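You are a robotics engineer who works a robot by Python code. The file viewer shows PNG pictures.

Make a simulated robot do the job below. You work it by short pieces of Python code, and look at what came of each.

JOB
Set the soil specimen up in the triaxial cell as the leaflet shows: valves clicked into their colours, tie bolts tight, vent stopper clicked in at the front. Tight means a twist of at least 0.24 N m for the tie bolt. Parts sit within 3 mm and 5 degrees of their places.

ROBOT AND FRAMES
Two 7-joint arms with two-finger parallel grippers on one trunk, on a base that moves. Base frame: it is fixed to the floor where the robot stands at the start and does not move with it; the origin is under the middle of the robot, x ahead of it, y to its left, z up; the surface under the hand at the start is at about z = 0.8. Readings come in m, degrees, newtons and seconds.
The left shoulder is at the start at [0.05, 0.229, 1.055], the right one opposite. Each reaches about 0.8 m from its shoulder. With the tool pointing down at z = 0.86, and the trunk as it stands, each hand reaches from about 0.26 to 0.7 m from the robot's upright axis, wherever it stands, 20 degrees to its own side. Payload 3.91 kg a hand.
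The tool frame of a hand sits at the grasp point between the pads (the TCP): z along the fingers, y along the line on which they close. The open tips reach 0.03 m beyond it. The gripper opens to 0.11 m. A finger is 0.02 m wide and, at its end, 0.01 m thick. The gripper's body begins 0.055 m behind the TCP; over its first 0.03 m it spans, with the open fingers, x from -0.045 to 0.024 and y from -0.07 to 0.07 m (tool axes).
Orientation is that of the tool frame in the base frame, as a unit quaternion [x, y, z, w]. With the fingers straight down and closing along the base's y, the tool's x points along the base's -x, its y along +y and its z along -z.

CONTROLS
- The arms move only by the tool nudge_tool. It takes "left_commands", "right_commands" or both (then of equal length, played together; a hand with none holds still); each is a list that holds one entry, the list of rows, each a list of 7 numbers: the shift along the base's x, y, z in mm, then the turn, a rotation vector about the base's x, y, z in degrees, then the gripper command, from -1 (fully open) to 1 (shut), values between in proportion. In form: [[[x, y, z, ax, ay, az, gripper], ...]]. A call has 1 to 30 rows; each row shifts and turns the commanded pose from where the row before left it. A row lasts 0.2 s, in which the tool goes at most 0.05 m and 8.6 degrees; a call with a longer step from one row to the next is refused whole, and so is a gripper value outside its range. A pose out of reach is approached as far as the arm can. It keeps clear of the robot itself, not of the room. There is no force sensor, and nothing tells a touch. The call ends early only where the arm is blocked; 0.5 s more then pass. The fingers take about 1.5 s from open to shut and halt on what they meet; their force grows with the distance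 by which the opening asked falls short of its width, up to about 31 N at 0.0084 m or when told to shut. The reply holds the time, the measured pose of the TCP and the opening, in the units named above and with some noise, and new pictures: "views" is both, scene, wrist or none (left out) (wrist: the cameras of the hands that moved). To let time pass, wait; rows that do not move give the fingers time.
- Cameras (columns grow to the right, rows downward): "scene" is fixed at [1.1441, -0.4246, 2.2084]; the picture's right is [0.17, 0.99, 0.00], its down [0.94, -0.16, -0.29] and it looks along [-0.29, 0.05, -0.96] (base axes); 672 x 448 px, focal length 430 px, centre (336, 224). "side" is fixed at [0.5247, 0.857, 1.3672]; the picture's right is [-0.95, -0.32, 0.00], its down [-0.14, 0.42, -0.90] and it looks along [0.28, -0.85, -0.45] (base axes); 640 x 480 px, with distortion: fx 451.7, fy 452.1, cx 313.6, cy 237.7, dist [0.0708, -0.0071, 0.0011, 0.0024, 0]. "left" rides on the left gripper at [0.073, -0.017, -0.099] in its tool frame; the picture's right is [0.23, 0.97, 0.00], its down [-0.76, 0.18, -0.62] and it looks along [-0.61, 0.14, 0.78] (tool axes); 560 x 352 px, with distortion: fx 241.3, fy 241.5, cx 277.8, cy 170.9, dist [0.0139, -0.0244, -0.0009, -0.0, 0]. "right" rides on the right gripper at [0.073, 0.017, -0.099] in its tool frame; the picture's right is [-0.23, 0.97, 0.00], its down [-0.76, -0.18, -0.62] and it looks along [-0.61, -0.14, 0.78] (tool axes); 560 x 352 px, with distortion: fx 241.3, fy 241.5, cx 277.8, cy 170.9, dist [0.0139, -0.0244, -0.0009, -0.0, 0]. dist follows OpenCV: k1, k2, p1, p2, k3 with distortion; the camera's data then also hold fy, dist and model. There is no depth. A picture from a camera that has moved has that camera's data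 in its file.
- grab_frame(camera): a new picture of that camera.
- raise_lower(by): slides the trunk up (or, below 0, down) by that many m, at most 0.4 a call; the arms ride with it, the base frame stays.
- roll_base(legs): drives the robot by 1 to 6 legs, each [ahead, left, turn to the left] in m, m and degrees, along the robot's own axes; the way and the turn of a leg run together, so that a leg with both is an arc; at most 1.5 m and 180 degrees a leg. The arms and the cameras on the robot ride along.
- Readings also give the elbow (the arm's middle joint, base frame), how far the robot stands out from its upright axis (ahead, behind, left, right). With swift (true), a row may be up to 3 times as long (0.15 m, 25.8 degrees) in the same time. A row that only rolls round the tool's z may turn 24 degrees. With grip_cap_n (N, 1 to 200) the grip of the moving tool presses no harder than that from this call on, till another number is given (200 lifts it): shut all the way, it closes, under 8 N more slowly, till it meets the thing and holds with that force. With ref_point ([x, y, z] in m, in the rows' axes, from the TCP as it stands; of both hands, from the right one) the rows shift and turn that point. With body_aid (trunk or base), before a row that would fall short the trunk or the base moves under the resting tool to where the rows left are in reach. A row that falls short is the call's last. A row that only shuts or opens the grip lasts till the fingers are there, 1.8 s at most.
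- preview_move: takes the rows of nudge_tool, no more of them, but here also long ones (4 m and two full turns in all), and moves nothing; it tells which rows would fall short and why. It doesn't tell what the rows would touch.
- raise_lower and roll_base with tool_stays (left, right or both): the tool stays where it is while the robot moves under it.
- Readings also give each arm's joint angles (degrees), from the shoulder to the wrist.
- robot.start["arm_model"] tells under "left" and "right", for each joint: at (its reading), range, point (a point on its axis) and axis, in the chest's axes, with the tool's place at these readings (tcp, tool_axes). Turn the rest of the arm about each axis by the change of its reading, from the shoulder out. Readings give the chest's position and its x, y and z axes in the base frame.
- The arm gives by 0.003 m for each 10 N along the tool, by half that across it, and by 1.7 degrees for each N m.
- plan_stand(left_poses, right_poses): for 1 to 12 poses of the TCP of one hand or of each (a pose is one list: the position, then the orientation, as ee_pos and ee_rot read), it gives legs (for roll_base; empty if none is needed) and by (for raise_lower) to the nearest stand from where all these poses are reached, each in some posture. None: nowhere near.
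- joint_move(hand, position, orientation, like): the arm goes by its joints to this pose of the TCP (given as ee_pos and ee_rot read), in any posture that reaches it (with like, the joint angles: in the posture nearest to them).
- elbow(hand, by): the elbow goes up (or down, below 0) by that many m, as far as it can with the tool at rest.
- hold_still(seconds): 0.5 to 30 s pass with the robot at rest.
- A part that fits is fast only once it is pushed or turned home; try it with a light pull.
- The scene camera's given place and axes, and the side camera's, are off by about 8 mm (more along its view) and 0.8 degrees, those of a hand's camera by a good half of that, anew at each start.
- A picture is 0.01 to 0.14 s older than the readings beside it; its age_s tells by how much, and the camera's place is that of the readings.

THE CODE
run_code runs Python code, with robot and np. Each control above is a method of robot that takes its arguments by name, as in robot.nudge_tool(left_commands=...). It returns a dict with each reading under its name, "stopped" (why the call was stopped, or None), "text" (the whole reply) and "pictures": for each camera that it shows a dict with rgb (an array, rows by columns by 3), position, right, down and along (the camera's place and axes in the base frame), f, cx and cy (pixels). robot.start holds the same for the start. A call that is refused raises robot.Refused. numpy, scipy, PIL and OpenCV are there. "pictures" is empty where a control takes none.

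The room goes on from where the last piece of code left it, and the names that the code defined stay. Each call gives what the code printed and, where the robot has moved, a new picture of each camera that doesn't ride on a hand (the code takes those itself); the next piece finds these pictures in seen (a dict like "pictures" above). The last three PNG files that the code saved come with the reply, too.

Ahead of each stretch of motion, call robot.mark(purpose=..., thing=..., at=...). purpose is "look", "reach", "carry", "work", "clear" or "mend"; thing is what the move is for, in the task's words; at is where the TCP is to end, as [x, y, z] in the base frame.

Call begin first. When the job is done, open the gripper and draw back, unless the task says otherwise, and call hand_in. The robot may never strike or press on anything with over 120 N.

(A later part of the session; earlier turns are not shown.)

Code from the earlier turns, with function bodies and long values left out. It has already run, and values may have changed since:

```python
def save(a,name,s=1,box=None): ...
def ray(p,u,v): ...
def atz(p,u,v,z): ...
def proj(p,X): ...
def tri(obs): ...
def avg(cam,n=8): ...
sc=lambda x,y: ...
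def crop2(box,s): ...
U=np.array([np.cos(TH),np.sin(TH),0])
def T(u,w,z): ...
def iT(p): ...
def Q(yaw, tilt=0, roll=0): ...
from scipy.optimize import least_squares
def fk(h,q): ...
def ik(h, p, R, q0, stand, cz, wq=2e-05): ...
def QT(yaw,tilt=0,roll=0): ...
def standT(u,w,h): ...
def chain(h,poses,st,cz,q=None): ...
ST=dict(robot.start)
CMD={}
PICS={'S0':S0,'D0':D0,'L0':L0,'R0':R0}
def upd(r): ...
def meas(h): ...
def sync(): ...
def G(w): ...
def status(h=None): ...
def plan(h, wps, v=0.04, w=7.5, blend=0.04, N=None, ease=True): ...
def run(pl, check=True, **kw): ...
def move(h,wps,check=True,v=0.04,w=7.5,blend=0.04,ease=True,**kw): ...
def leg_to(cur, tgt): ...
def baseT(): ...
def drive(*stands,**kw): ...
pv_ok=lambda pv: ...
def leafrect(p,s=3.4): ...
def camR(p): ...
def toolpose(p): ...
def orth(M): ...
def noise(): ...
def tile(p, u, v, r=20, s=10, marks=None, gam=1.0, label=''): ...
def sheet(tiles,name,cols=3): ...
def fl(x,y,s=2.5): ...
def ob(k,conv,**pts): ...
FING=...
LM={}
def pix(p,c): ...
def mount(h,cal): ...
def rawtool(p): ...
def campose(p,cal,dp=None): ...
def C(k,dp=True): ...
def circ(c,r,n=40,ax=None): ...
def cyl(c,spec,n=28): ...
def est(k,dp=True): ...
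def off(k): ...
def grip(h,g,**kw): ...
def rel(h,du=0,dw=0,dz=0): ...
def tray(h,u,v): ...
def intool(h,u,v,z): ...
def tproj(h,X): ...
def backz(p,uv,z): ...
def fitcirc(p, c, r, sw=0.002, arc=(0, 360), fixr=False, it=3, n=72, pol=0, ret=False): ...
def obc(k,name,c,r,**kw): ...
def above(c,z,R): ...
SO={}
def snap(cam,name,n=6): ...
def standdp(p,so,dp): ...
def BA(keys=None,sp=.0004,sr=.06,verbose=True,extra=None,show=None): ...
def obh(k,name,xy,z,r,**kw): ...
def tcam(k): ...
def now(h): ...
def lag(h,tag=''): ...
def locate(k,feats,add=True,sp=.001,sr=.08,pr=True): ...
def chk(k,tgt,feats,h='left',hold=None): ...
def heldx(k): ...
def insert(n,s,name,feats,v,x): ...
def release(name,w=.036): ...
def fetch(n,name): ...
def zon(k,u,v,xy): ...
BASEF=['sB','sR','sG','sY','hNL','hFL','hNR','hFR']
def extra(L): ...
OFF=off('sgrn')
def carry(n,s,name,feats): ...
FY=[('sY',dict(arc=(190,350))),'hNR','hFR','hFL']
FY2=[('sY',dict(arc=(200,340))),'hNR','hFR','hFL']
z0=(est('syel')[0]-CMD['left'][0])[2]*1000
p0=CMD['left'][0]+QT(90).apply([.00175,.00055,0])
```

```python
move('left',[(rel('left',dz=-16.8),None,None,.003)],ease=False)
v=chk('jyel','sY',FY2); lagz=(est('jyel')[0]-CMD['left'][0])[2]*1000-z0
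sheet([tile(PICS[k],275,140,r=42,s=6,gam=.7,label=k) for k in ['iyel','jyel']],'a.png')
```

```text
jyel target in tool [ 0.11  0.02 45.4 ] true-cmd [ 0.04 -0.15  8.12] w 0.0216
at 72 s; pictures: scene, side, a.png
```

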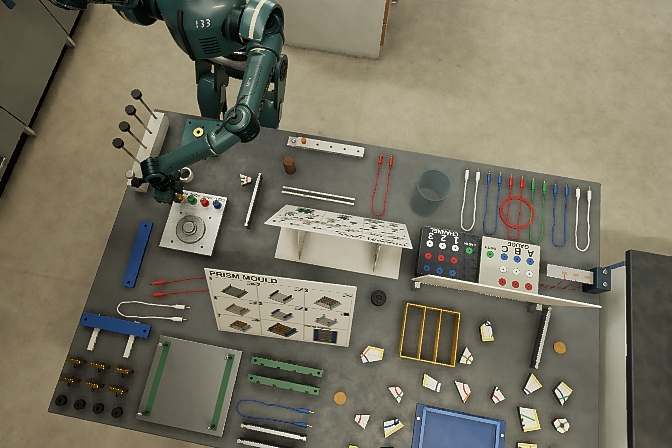

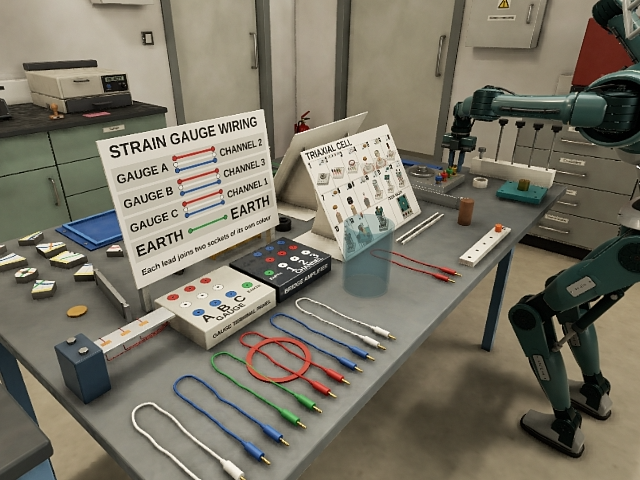

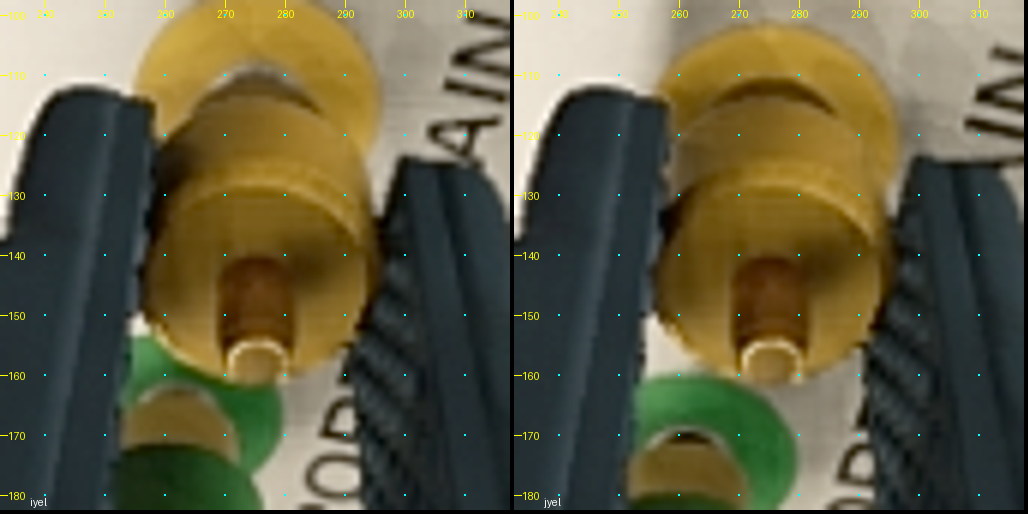

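```python
move('left',[(rel('left',0,0,lagz+2),None,None,.005)],ease=False)
v=chk('kyel','sY',FY2)
assert v[2]<46.3
move('left',[(rel('left',dz=-2),None,None)]); grip('left',G(.036))
g=CMD['left'][0]+LM['sG']-LM['sY']+[0,0,.0055]
robot.mark(purpose='mend',thing='green valve',at=list(g))
move('left',[(g,None,None)],v=.02)
FG=['hNR','hFL','hNL','hFR']
v=chk('m1','sG',FG); z0=(est('m1')[0]-CMD['left'][0])[2]*1000
grip('left',1.)
move('left',[(rel('left',dz=-16.5),None,None,.003)],ease=False)
v=chk('m2','sG',FG); lagz=(est('m2')[0]-CMD['left'][0])[2]*1000-z0
sheet([tile(PICS[k],275,140,r=42,s=6,gam=.7,label=k) for k in ['m1','m2']],'a.png')
```

```text
kyel target in tool [ 0.07 -0.04 45.57] true-cmd [ 0.22 -0.17 -2.83] w 0.0216
width 0.0363 None
m1 target in tool [-0.58 -1.16 51.23] true-cmd [-0.86 -0.94 -0.67] w 0.0363
width 0.0217 None
m2 target in tool [-1.52  0.05 45.69] true-cmd [-0.   -1.88 10.29] w 0.0211
at 77 s; pictures: scene, side, a.png
```

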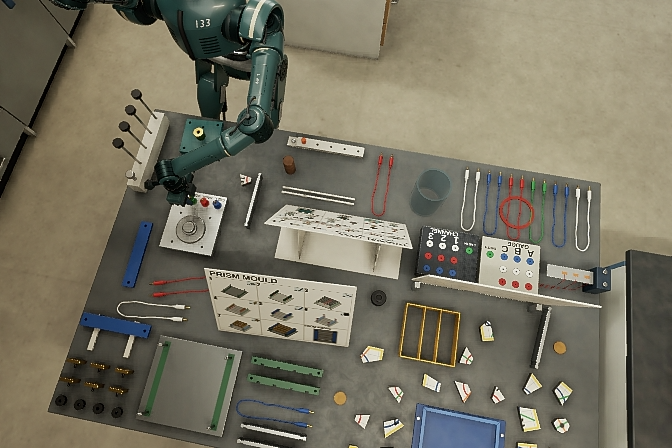

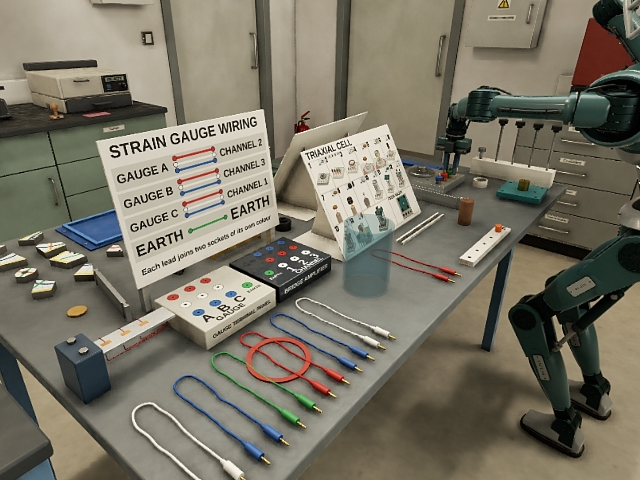

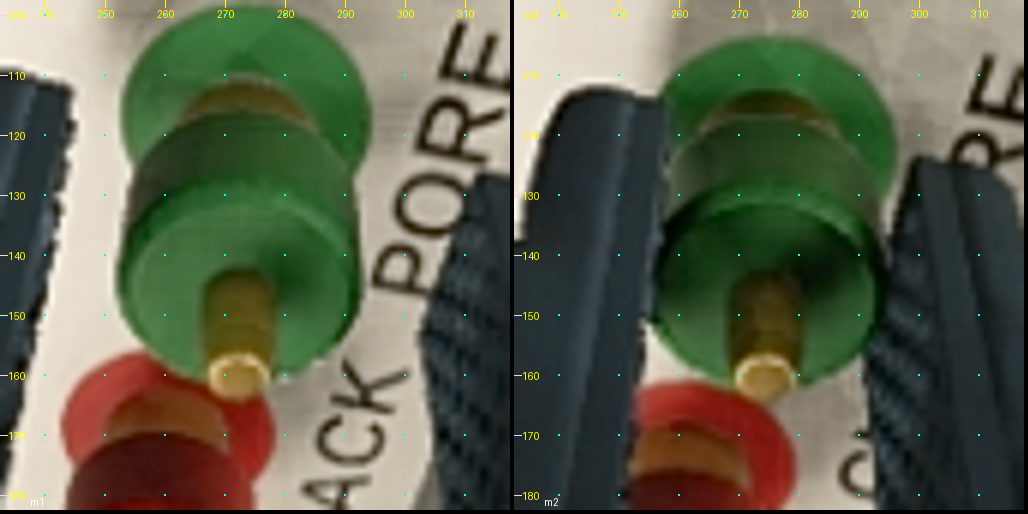

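```python
print('green',zon('m2',274.2,160.0,LM['sG']),'yellow',zon('jyel',275.1,157.7,LM['sY']))
move('left',[(rel('left',0,0,lagz+2),None,None,.005)],ease=False)
v=chk('m3','sG',FG)
assert v[2]<46.5
release('green valve')
locate('syel',FY); locate('m1',FG)
ctr=np.mean([LM[n] for n in['hNL','hFL','hNR','hFR']],0); print(iT(ctr))
def fit3(keys,c,r,arcs=None,sw=.002,pol=0,fixxy=False,it=3):
    # circle (centre, height, radius) from several pictures
    c=np.array(c,float)
    for _ in range(it):
        rays=[]
        for i,k in enumerate(keys):
            p=C(k); _,_,q,E=fitcirc(p,c,r,sw=sw,arc=arcs[i] if arcs else (0,360),it=1,pol=pol,ret=True); o=np.array(p['position']); rays+=[(o,e-o) for e in E]
        O=np.array([a for a,b in rays]);D=np.array([b for a,b in rays])
        def f(x):
            X=O+D*((x[2]-O[:,2])/D[:,2])[:,None]; return np.linalg.norm(X[:,:2]-(c[:2] if fixxy else x[:2]),axis=1)-x[3]
        s=least_squares(f,[*c,r],loss='cauchy',f_scale=.0002,x_scale=1e-3); c=np.r_[c[:2] if fixxy else s.x[:2],s.x[2]]; r=s.x[3]; sw=max(.001,sw*.7)
    print(iT(c),'r %.2f'%(r*1000),'med %.2f'%(np.median(abs(s.fun))*1000),(abs(s.fun)<.0003).sum(),len(s.fun)); return c,r
ks=['sgrn','syel']
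ped,rp=fit3(ks,[*ctr[:2],.8585],.019,fixxy=True)
c2,r2=fit3(ks,[*ctr[:2],.846],.025,arcs=[(150,330)]*2,fixxy=True)
c3,r3=fit3(ks,[*ctr[:2],.838],.045,fixxy=True)
col=tri([(C('sgrn'),*fl(211,610,2)),(C('syel'),*fl(284,478,2))])[0]; print(iT(col))
co,ro=fit3(ks,col,.0245); ci,ri=fit3(ks,co,.0195)
mk=np.vstack([circ(ped,rp),circ(c2,r2),circ(c3,r3,60),circ(ctr,r3,60),circ(co,ro),circ(ci,ri),circ([*co[:2],.799],ro)])
sheet([tile(PICS[k],*proj(C(k),c)[0],r=r,s=s,marks=proj(C(k),mk)) for k in ks for c,r,s in[(ped,100,4),(co,66,6)]],'a.png',2)
```

```text
green (39.3, 0.08) yellow (39.33, 0.14)
m3 target in tool [-1.61  0.   45.95] true-cmd [ 0.08 -1.78 -2.4 ] w 0.0211
width 0.0366 None
syel ['sY', 'hNR', 'hFR', 'hFL'] dp [0.47 1.78 1.23] res [-0.14  0.59  0.15 -0.47 -0.15 -0.07  0.16  0.01]
m1 ['hNR', 'hFL', 'hNL'] dp [-0.15 -0.73 -0.42] res [ 0.12 -0.13  0.17  0.01 -0.35  0.16]
[ 0.9079 -0.5724  0.8282]
[ 0.9079 -0.5724  0.8593] r 18.90 med 0.22 69 128
[ 0.9079 -0.5724  0.8406] r 23.98 med 0.12 123 142
[ 0.9079 -0.5724  0.84  ] r 46.60 med 0.13 116 140
[ 0.7122 -0.6555  0.8265]
[ 0.7118 -0.6538  0.8274] r 24.25 med 0.07 140 144
[ 0.7119 -0.6539  0.8268] r 19.18 med 0.08 139 144
at 79 s; pictures: scene, side, a.png
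```

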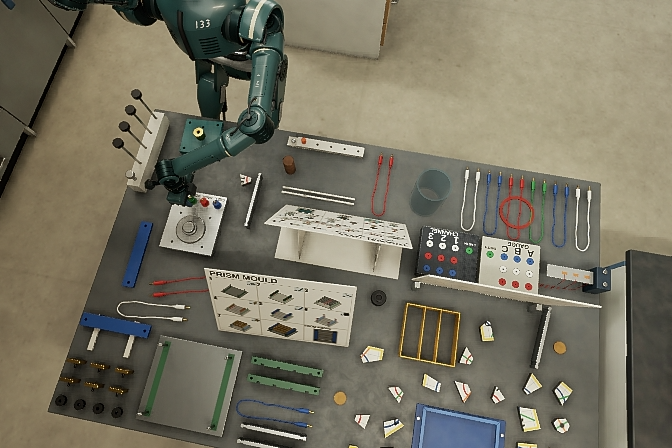

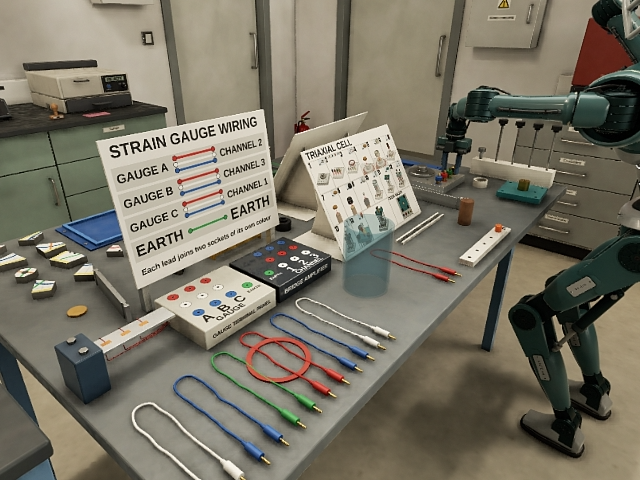

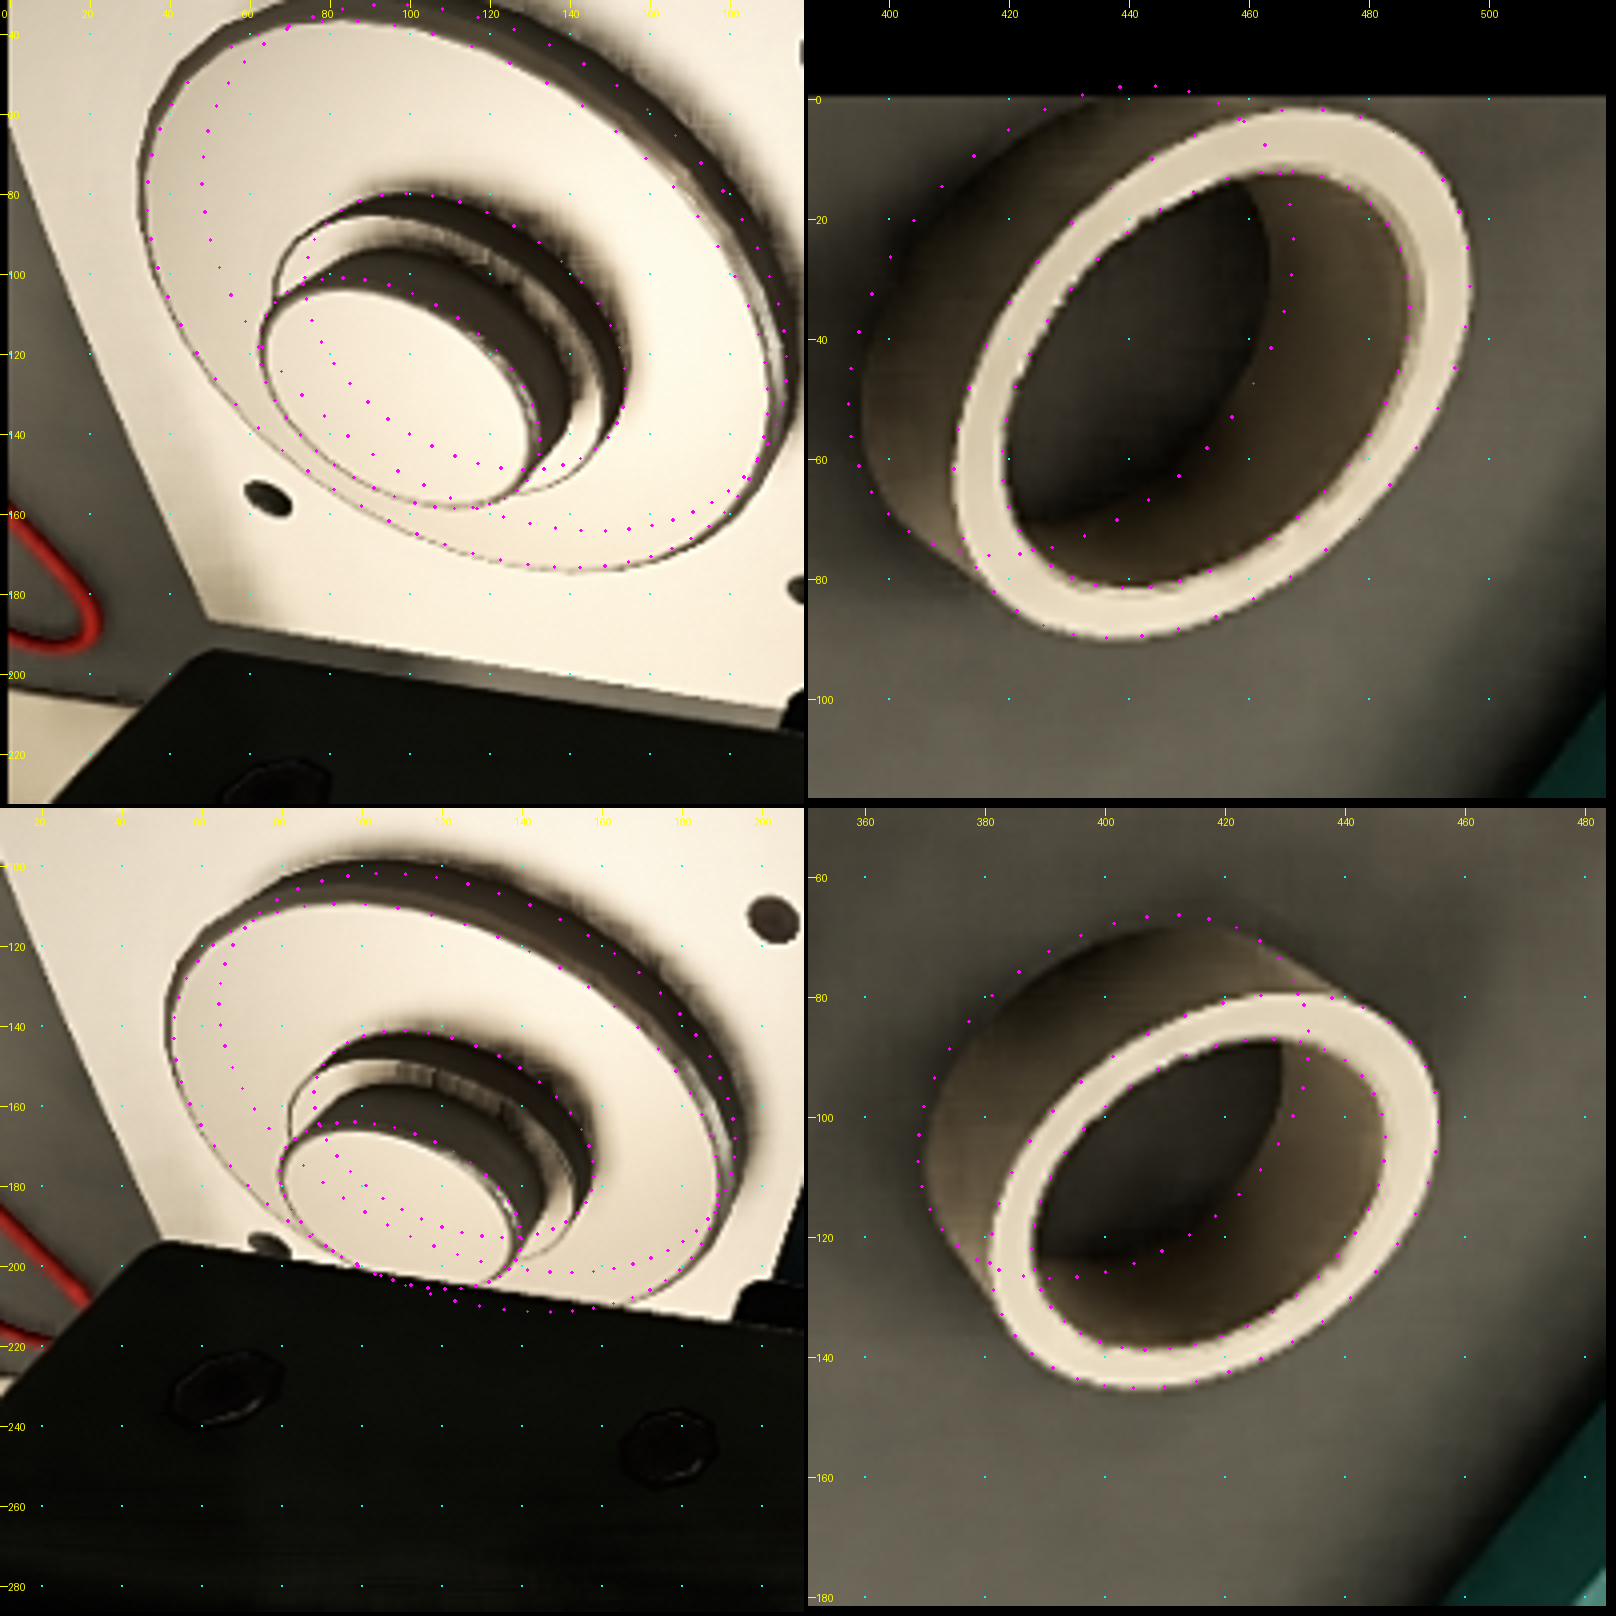

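```python
print('legs',iT(atz(C('D0'),487,351,0)),iT(atz(C('L0'),*fl(510,590),0)),iT(atz(C('L0'),*fl(480,535),.0)))
S0c=C('S0');D0c=C('D0')
for n,(x,y,z) in dict(cap=(378.5,297.5,.82),disc1=(340,398,.805),disc2=(560,347.5,.805),gasket=(516.7,212.5,.803),tblFR=(154,109,.8),tblFL=(601,183,.8),tblBR=(48,411,.8),tblL=(600,440,.8),cab=(626,250,.9),gbL=(602,307,1.16),blockA=(597,267,.9),blockB=(611,291,.9)).items(): print(n,iT(atz(S0c,x,y,z)))
X,e=tri([(S0c,559.8,347.3),(D0c,76.7,310.3)]);print('disc2',iT(X),e)
X,e=tri([(S0c,602,307),(D0c,96,142)]);print('board top',iT(X),e)
X,e=tri([(S0c,605,271.3),(D0c,71,340.5)]);print('block bolt',iT(X),e)
print(fitcirc(D0c,T(.645,.518,.803),.059,sw=.008),fitcirc(D0c,T(.645,.518,.803),.048,sw=.006))
sheet([tile(PICS['D0'],279,360,r=45,s=12)],'a.png')
chain('right',[('pre',T(.62,.52,1.0),QT(180)),('g',T(.65,.47,.83),QT(180)),('g',T(.6,.52,.83),QT(270))],standT(.24,.60,0),1.055,q=[100,30,-70,90,-70,100,-60])
chain('left',[('pre',T(.76,.66,1.03),QT(130)),('mid',T(.95,.73,.98),QT(180)),('mid',T(1.065,.70,.94),QT(190)),('d',T(1.065,.675,.83),QT(190))],standT(.27,.58,-62),1.055,q=[100,90,-100,110,-90,80,0])
```

```text
legs [ 0.5954 -0.7803  0.    ] [0.6094 0.739  0.    ] [0.6728 0.8993 0.    ]
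cap [1.025  0.0873 0.82  ]
disc1 [1.3463 0.0163 0.805 ]
disc2 [1.0797 0.6757 0.805 ]
gasket [0.6497 0.5188 0.803 ]
tblFR [ 0.4673 -0.8484  0.8   ]
tblFL [0.4863 0.8085 0.8   ]
tblBR [ 1.538 -0.858  0.8  ]
tblL [1.3273 0.8015 0.8   ]
cab [0.7555 0.827  0.9   ]
gbL [1.0028 0.6019 1.16  ]
blockA [0.8263 0.7373 0.9   ]
blockB [0.8946 0.7792 0.9   ]
disc2 [1.0797 0.6727 0.8098] [0.0, 0.0]
board top [1.0032 0.597  1.1654] [0.0018, 0.0018]
block bolt [0.842  0.7667 0.908 ] [0.0098, 0.0098]
(array([0.7854, 0.2649, 0.803 ]), np.float64(0.05519924238035221), (0.84, 15)) (array([0.7879, 0.2632, 0.803 ]), np.float64(0.048995460281378266), (0.61, 23))
pre      err   0.0 [114.  31. -93. 109. -67.  93.  79.] elbow [0.54 0.23 1.17]
g        err   0.0 [  98.   38. -106.  112.  -88.   77.   73.] elbow [0.54 0.2  1.09]
g        err   0.0 [  98.   31. -105.  119.  -89.   77.   -3.] elbow [0.56 0.23 1.09]
pre      err   0.0 [ 81. 125. -49. 126. -64. 113.  20.] elbow [0.65 0.91 1.09]
mid      err   0.0 [ 70. 116. -61.  85. -82. 102.  34.] elbow [0.7  0.88 1.11]
mid      err   0.0 [  76.   89.  -56.   46. -105.  104.   27.] elbow [0.78 0.77 1.06]
d        err   0.0 [ 62.  89. -69.  49. -85.  84.  32.] elbow [0.78 0.77 1.05]
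at 79 s; pictures: a.png
```

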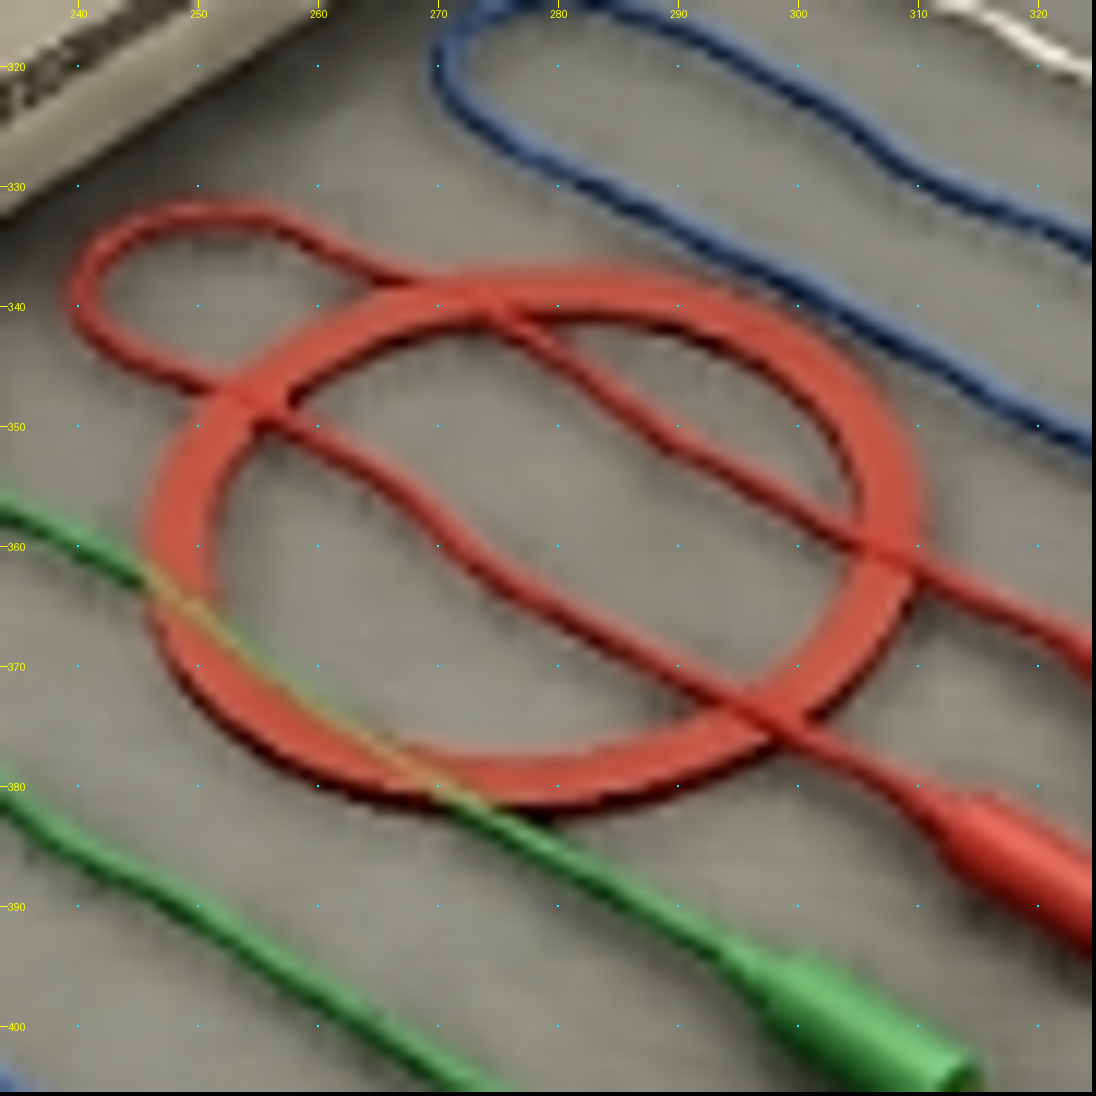

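```python
robot.mark(purpose='clear',thing='green valve',at=list(T(.55,-.13,1.10)))
move('left',[(rel('left',dz=65),None,None,.025),(T(.73,-.40,1.0),QT(120),G(.045)),(T(.55,-.13,1.10),QT(170),G(.055))],v=.048); status('left')
robot.mark(purpose='reach',thing='gasket',at=list(T(.65,.47,.83)))
drive((.22,0,-5),(.24,.60,0)); STAND=3; status()
```

```text
left T [ 0.5504 -0.1317  1.0995] meas-cmd mm [ 0.4 -1.7 -0.5] rot [ 0.01 -0.11 -0.03] w 0.0548 q [ 91. 113. -63. 117. -77. 115.   6.] elb [ 0.28 -0.08  1.16]
t 83.2 base [ 0.2545 -0.5984] -9.9 chest z 1.1512 stopped None
left T [0.4341 1.1094 1.0991] meas-cmd mm [0. 0. 0.] rot [0. 0. 0.] w 0.0548 q [ 91. 113. -63. 117. -77. 115.   6.] elb [0.16 1.11 1.16]
right T [0.5452 0.1554 1.3243] meas-cmd mm [0. 0. 0.] rot [0. 0. 0.] w 0.1101 q [136. -12.  78.  79.  46. 115.  98.] elb [0.49 0.42 1.37]
t 94.0 base [0.2296 0.5941] 0.9 chest z 1.1516 stopped None
at 94 s; pictures: scene, side
```

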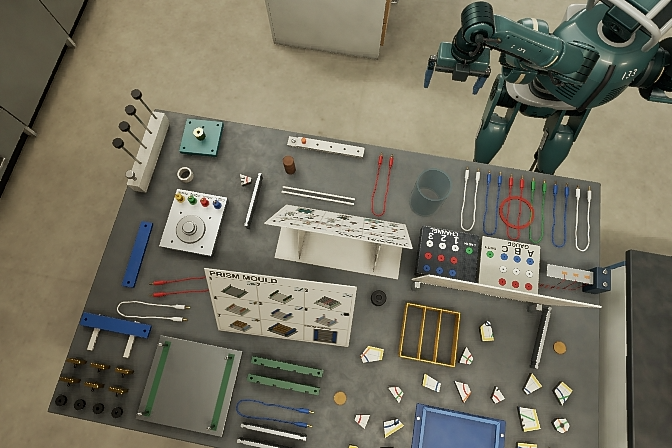

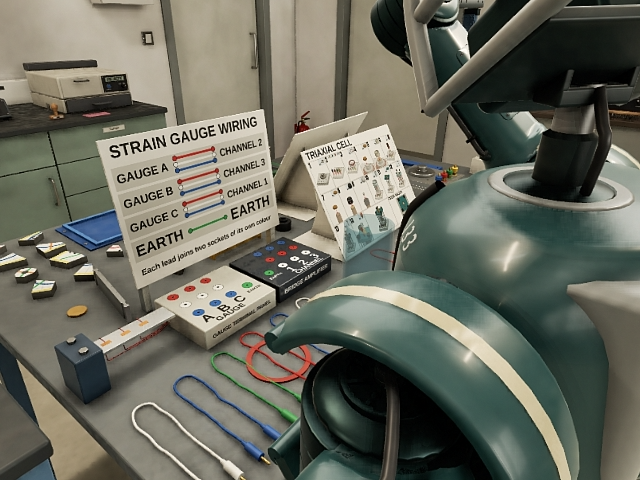

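```python
b=ST['robot x, y, heading']
q,e,pts=ik('right',T(.60,.52,1.03),QT(270),np.array([110,25,-95,112,-70,93,0.]),b,ST['chest position'][2]); print(q.round(),e,iT(pts[3]))
robot.mark(purpose='reach',thing='gasket',at=list(T(.597,.52,.831)))
r=upd(robot.joint_move(hand='right',position=list(T(.60,.52,1.03)),orientation=list(QT(270).as_quat()),like=list(q)))
CMD['right']=(T(.60,.52,1.03),QT(270)); status()
a=snap('right','k1'); save(a['rgb'][::-1,::-1],'a.png',2.5)
```

```text
[107.  32. -95. 116. -75.  87.  -6.] 1.973892806320073e-06 [0.5483 0.2239 1.2295]
left T [0.4338 1.1087 1.0993] meas-cmd mm [-0.3 -0.7  0.2] rot [0. 0. 0.] w 0.0548 q [ 91. 114. -63. 117. -77. 115.   6.] elb [0.16 1.12 1.16]
right T [0.6003 0.519  1.0304] meas-cmd mm [ 0.3 -1.   0.4] rot [ 0.12 -0.23  0.06] w 0.1101 q [105.  32. -93. 115. -77.  89.  -6.] elb [0.55 0.22 1.22]
t 99.4 base [0.2296 0.5939] 0.9 chest z 1.1529 stopped None
at 99 s; pictures: scene, side, a.png
```

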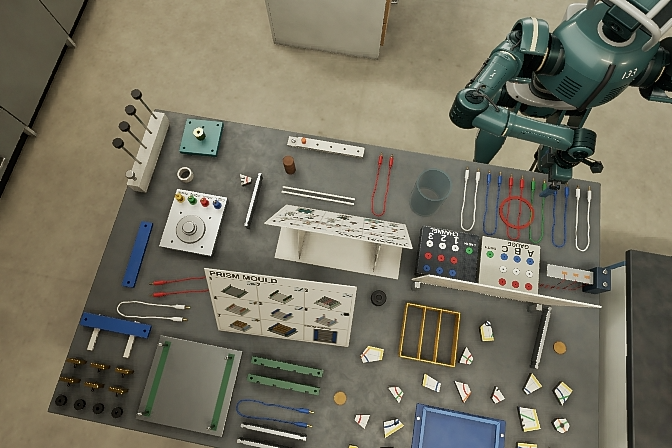

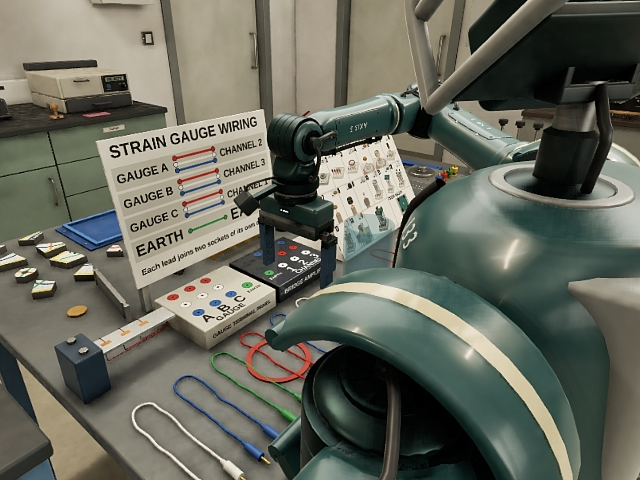

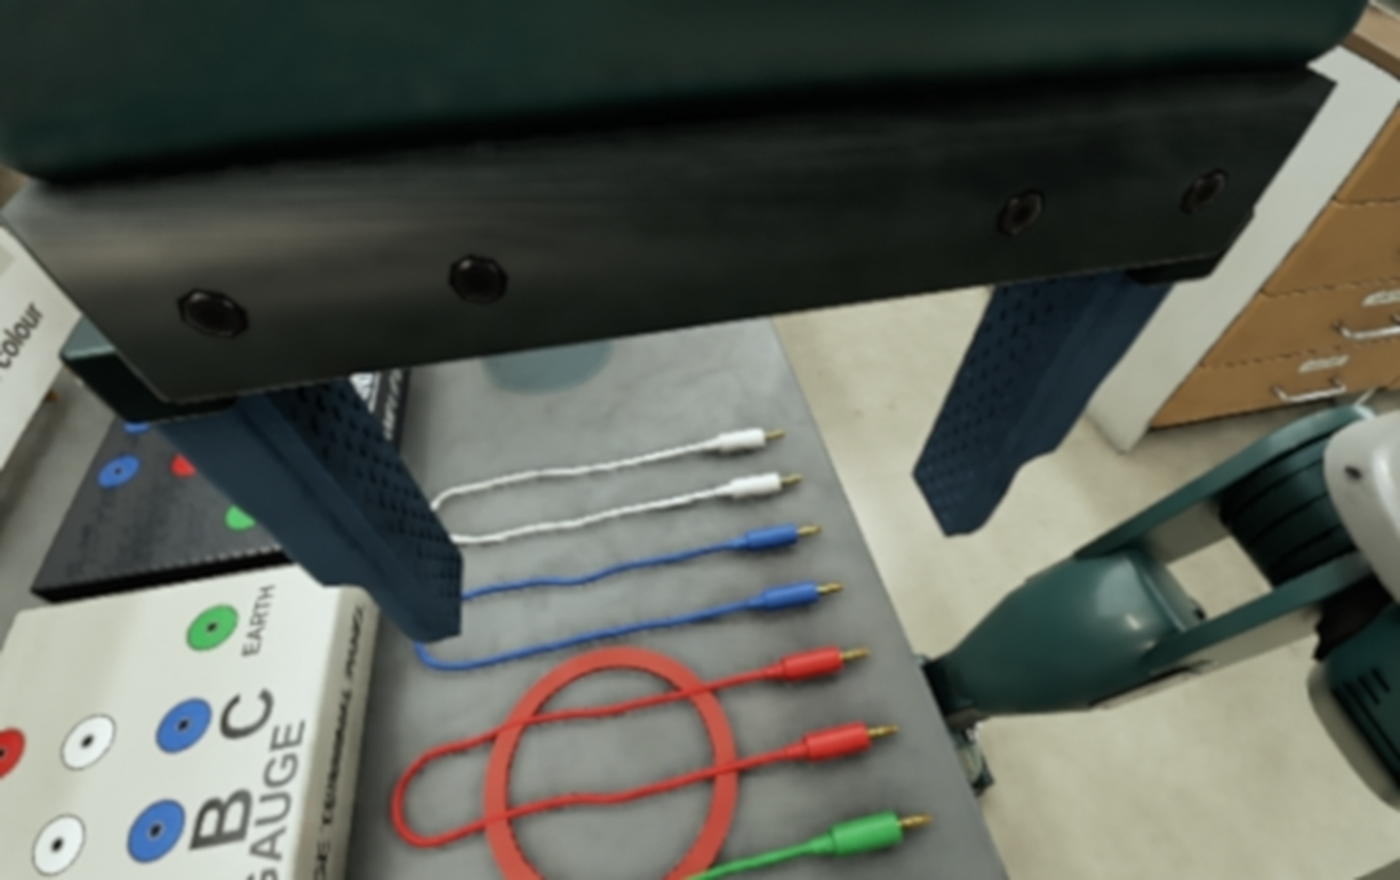

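```python
c,r1,q=fitcirc(C('k1'),atz(C('k1'),*fl(610,783),.803),.058,sw=.006); print(iT(c),r1,q)
c2,r2,q=fitcirc(C('k1'),c,.048,sw=.004); print(iT(c2),r2,q)
s1=atz(C('k1'),*fl(693,692),.803);s2=atz(C('k1'),*fl(726,770),.803); print(iT(s1),iT(s2))
g=(c+c2)/2-U*(r1+r2)/2; g[2]=.88; print(iT(g))
move('right',[(g,None,G(.026))],v=.035); status('right')
b=snap('right','k2'); save(b['rgb'][::-1,::-1],'a.png',2.5)
sheet([tile(b,*tproj('right',[0,s*.013,.03])[0],r=25,s=10,gam=.6) for s in(1,-1)],'b.png')
```

```text
[0.6494 0.524  0.803 ] 0.05730779096181156 (1.35, 10)
[0.6476 0.5192 0.803 ] 0.04962635575769167 (0.19, 35)
[0.601  0.4906 0.803 ] [0.5931 0.5297 0.803 ]
[0.595  0.5216 0.88  ]
right T [0.5963 0.5209 0.8806] meas-cmd mm [ 1.3 -0.8  0.6] rot [-0.07 -0.09  0.06] w 0.0255 q [  90.   30. -106.  115.  -97.   76.   -3.] elb [0.56 0.23 1.15]
t 100.9 base [0.2296 0.5939] 0.9 chest z 1.1524 stopped None
at 101 s; pictures: scene, side, a.png, b.png
```

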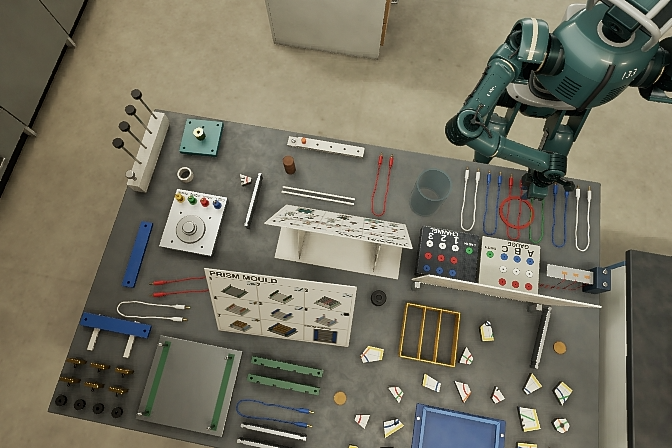

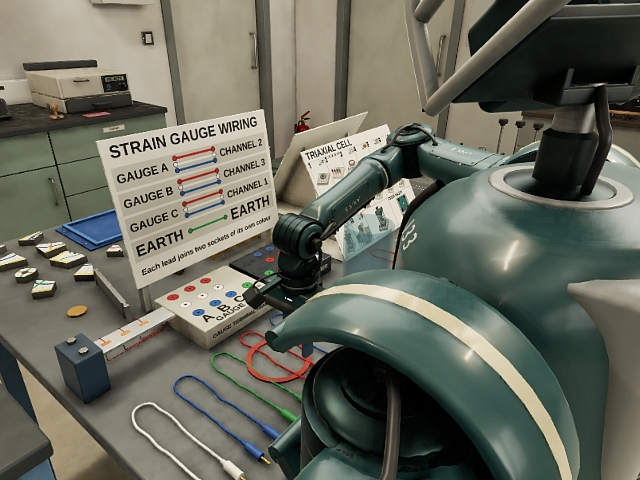

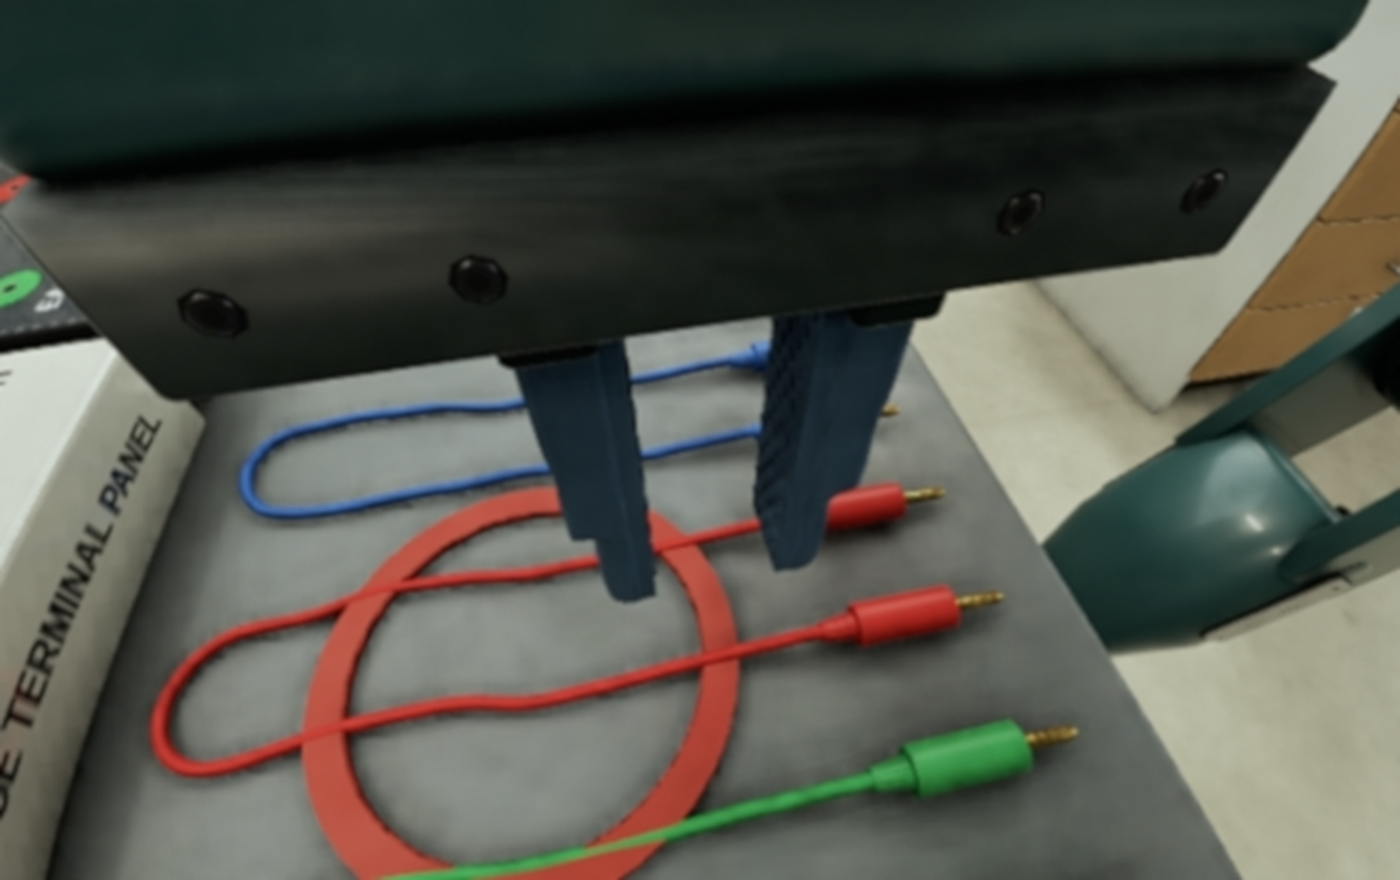

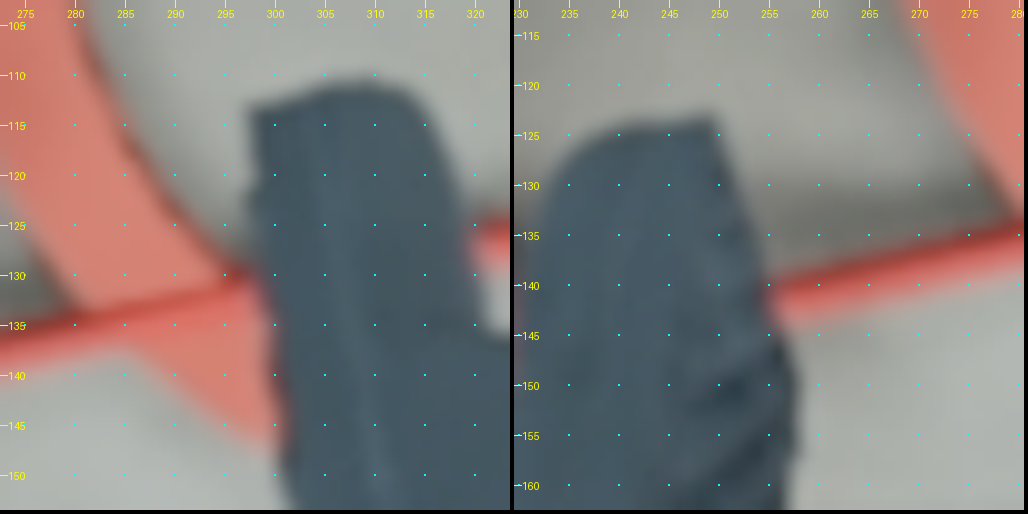

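```python
FING['right']+=[(.0255,1,1,297.0,112.7),(.0255,1,-1,249.5,122.5),(.0255,-1,-1,258,149)]
ob('k1',fl,rp1=(867,653),rp2=(896,730),gp1=(931,820),bp2=(841,587))
ob('k2',fl,rp1=(944,492),rp2=(1003,597),gp1=(1078,732),bp2=(900,410))
ob('D0',crop2((0,150),3),rp1=(1049,701),rp2=(1008,742),gp1=(965,787),bp2=(1088,665))
ob('S0',crop2((330,150),4),rp1=(726,96),rp2=(770,102),gp1=(814,111),bp2=(682,87))
BA(sp=.0007,extra=extra,show=['k1','k2']); print([iT(LM[n]) for n in['rp1','rp2','gp1','bp2','plugA','plugB']],SO[3])
def redimg(p):
    q=dict(p); a=p['rgb'].astype(float); m=np.clip(128+2*(a[...,0]-a[...,1]-40),0,255); q['rgb']=np.stack([m]*3,-1); return q
for k in['k1','k2']:
    for r in(.058,.0495):
        c,rr,q=fitcirc(redimg(C(k)),T(.648,.52,.802),r,sw=.004,pol=-1 if r>.05 else 1,it=4); print(k,iT(c),rr,q)
print(iT(est('k2')[0]),iT(off('k2')),iT(off('k1')))
```

```text
chi2 215 dof 275
left [-3.48  2.08  5.3 ] [-0.22  0.05  0.25] sd [0.42 0.28 0.65] [0.09 0.1  0.07] FP [-0.31  1.15  0.17]
right [-3.16 -0.89  3.45] [ 0.01 -0.24 -0.65] sd [0.37 0.26 0.61] [0.08 0.1  0.08] FP [-0.45  1.06 -0.18]
R0 rms 0.41 (array([0.7, 0. , 0.6]), array([ 0.02, -0.04, -0.03])) [('yel', [1.2, 0.8])]
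c1 rms 0.53 (array([-0.9, -0.2, -0.3]), array([ 0.02,  0.03, -0.01])) [('spec', [1.8, 0.0])]
k1 rms 0.22 (array([-0.5, -0.1, -0.1]), array([ 0.  ,  0.01, -0.01])) []
k2 rms 0.12 (array([0.5, 0.1, 0.2]), array([-0.  , -0.  ,  0.01])) []
[array([0.5074, 0.4915, 0.8076]), array([0.5078, 0.5305, 0.8074]), array([0.5079, 0.5693, 0.8067]), array([0.5062, 0.4525, 0.8071]), array([0.5016, 0.0623, 0.8063]), array([0.5014, 0.0239, 0.8056])] [ 0.0008 -0.0013 -0.0005]
k1 [0.6479 0.5162 0.802 ] 0.060604462672903064 (0.13, 43)
k1 [0.6477 0.5165 0.802 ] 0.049814492869443984 (0.1, 50)
k2 [0.6487 0.5161 0.802 ] 0.06092496576419837 (0.11, 46)
k2 [0.6485 0.5167 0.802 ] 0.049926307275578834 (0.14, 47)
[0.5963 0.5192 0.8807] [ 0.0013 -0.0025  0.0007] [ 0.0005 -0.0024  0.0009]
at 101 s; pictures: none, as the robot has not moved
```

```python
g=T(.5933,.5158,.8304)-off('k2')
move('right',[(g+[0,0,.012],None,None,.02),(g,None,None,.006)]); status('right'); lag('right')
a=snap('right','k3')
grip('right',1.,grip_cap_n=25)
robot.mark(purpose='carry',thing='gasket',at=list(T(.908,-.517,.872)))
move('right',[(rel('right',dz=20),None,None)],v=.006); status('right')
b=snap('right','k4'); save(a['rgb'][::-1,::-1],'a.png',2); save(b['rgb'][::-1,::-1],'b.png',2)
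```

```text
right T [0.5913 0.5175 0.8303] meas-cmd mm [-0.7 -0.8  0.6] rot [-0.07 -0.09  0.06] w 0.0255 q [  85.   29. -110.  113. -104.   72.   -2.] elb [0.56 0.23 1.12]
t 102.1 base [0.2296 0.5939] 0.9 chest z 1.1524 stopped None
 z 0.8301 lag [-1.06 -0.    0.45] rot [-0.01  0.03 -0.03] w 0.0255
width 0.0093 None
right T [0.591  0.5176 0.8498] meas-cmd mm [-1.  -0.6  0.1] rot [-0.07 -0.09  0.15] w 0.0092 q [  87.   30. -108.  115. -101.   73.   -2.] elb [0.56 0.23 1.13]
t 104.9 base [0.2296 0.5939] 0.9 chest z 1.1524 stopped None
at 105 s; pictures: scene, side, a.png, b.png
```

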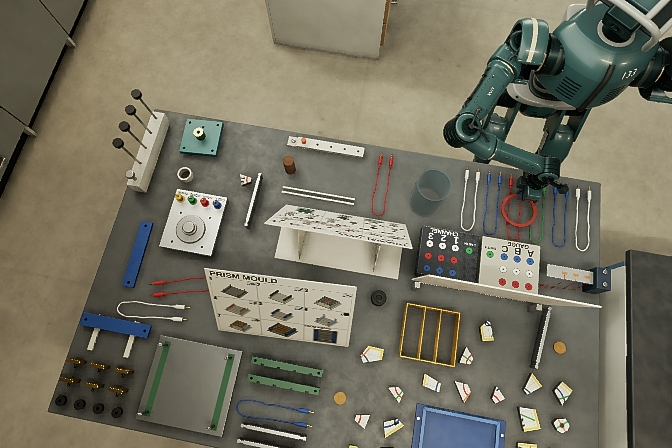

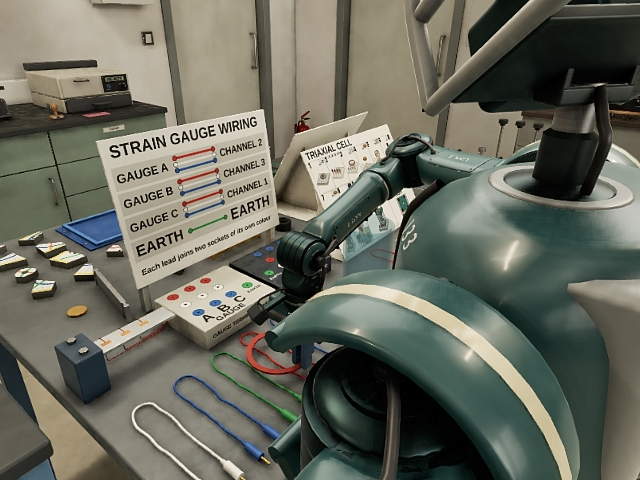

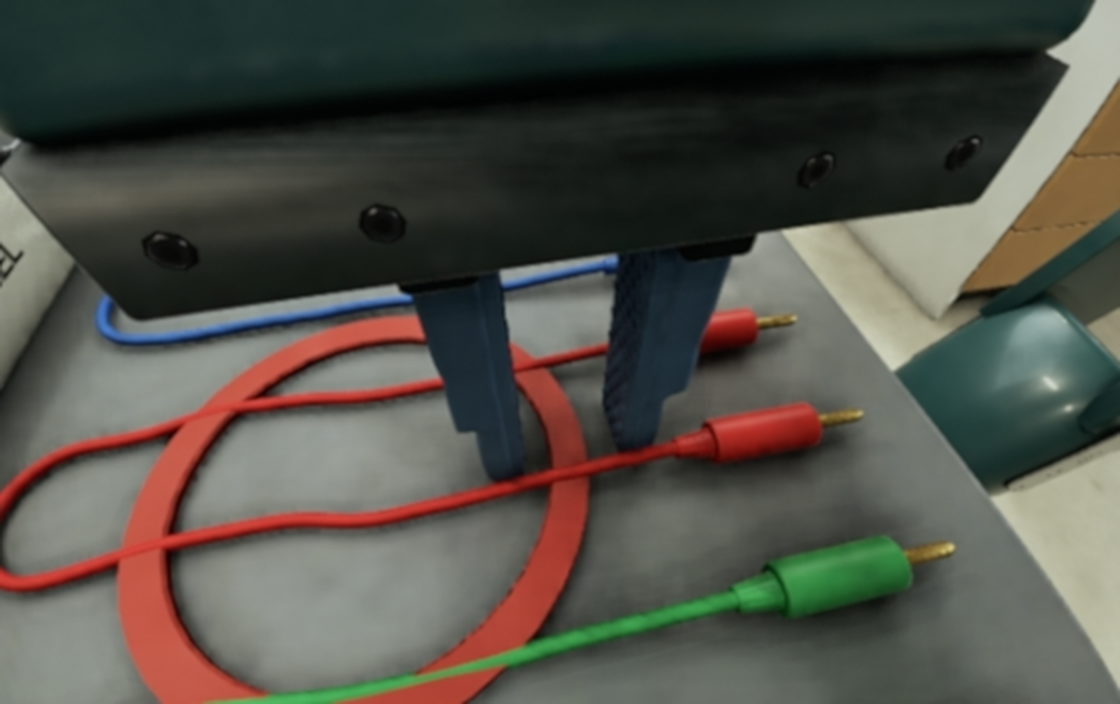

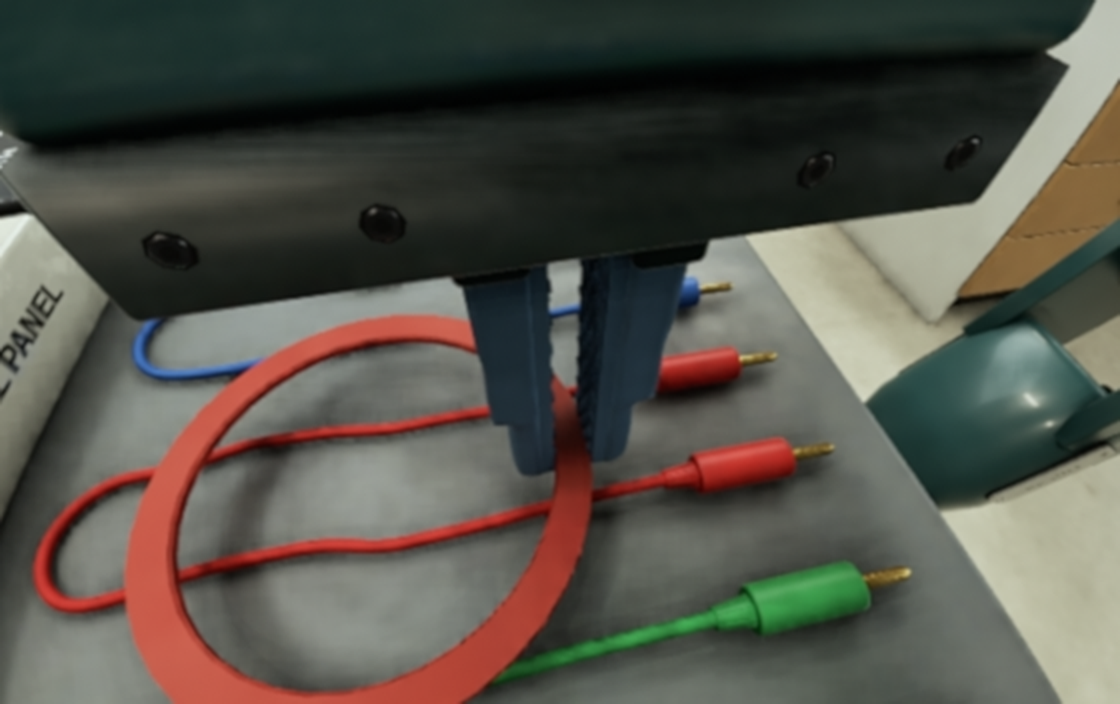

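```python
move('right',[(rel('right',dz=50),None,None,.03),(T(.68,.40,1.09),QT(180),None)],v=.04); status('right')
robot.mark(purpose='reach',thing='porous disc',at=list(T(1.08,.674,.831)))
drive((.265,.585,-60)); STAND=4; status()
```

```text
right T [0.6801 0.3993 1.0906] meas-cmd mm [ 0.1 -0.7  0.6] rot [ 0.    0.   -0.05] w 0.0092 q [112.  45. -96. 100. -73.  97.  56.] elb [0.5  0.16 1.24]
t 108.4 base [0.2296 0.5939] 0.9 chest z 1.151 stopped None
left T [0.8134 0.6546 1.1005] meas-cmd mm [0. 0. 0.] rot [0. 0. 0.] w 0.0548 q [ 91. 113. -63. 117. -77. 115.   6.] elb [0.69 0.89 1.16]
right T [0.3132 0.0939 1.0896] meas-cmd mm [0. 0. 0.] rot [0. 0. 0.] w 0.0092 q [112.  45. -96. 101. -73.  97.  56.] elb [0.02 0.14 1.24]
t 111.5 base [0.2618 0.5859] -60.0 chest z 1.1518 stopped None
at 112 s; pictures: scene, side
```

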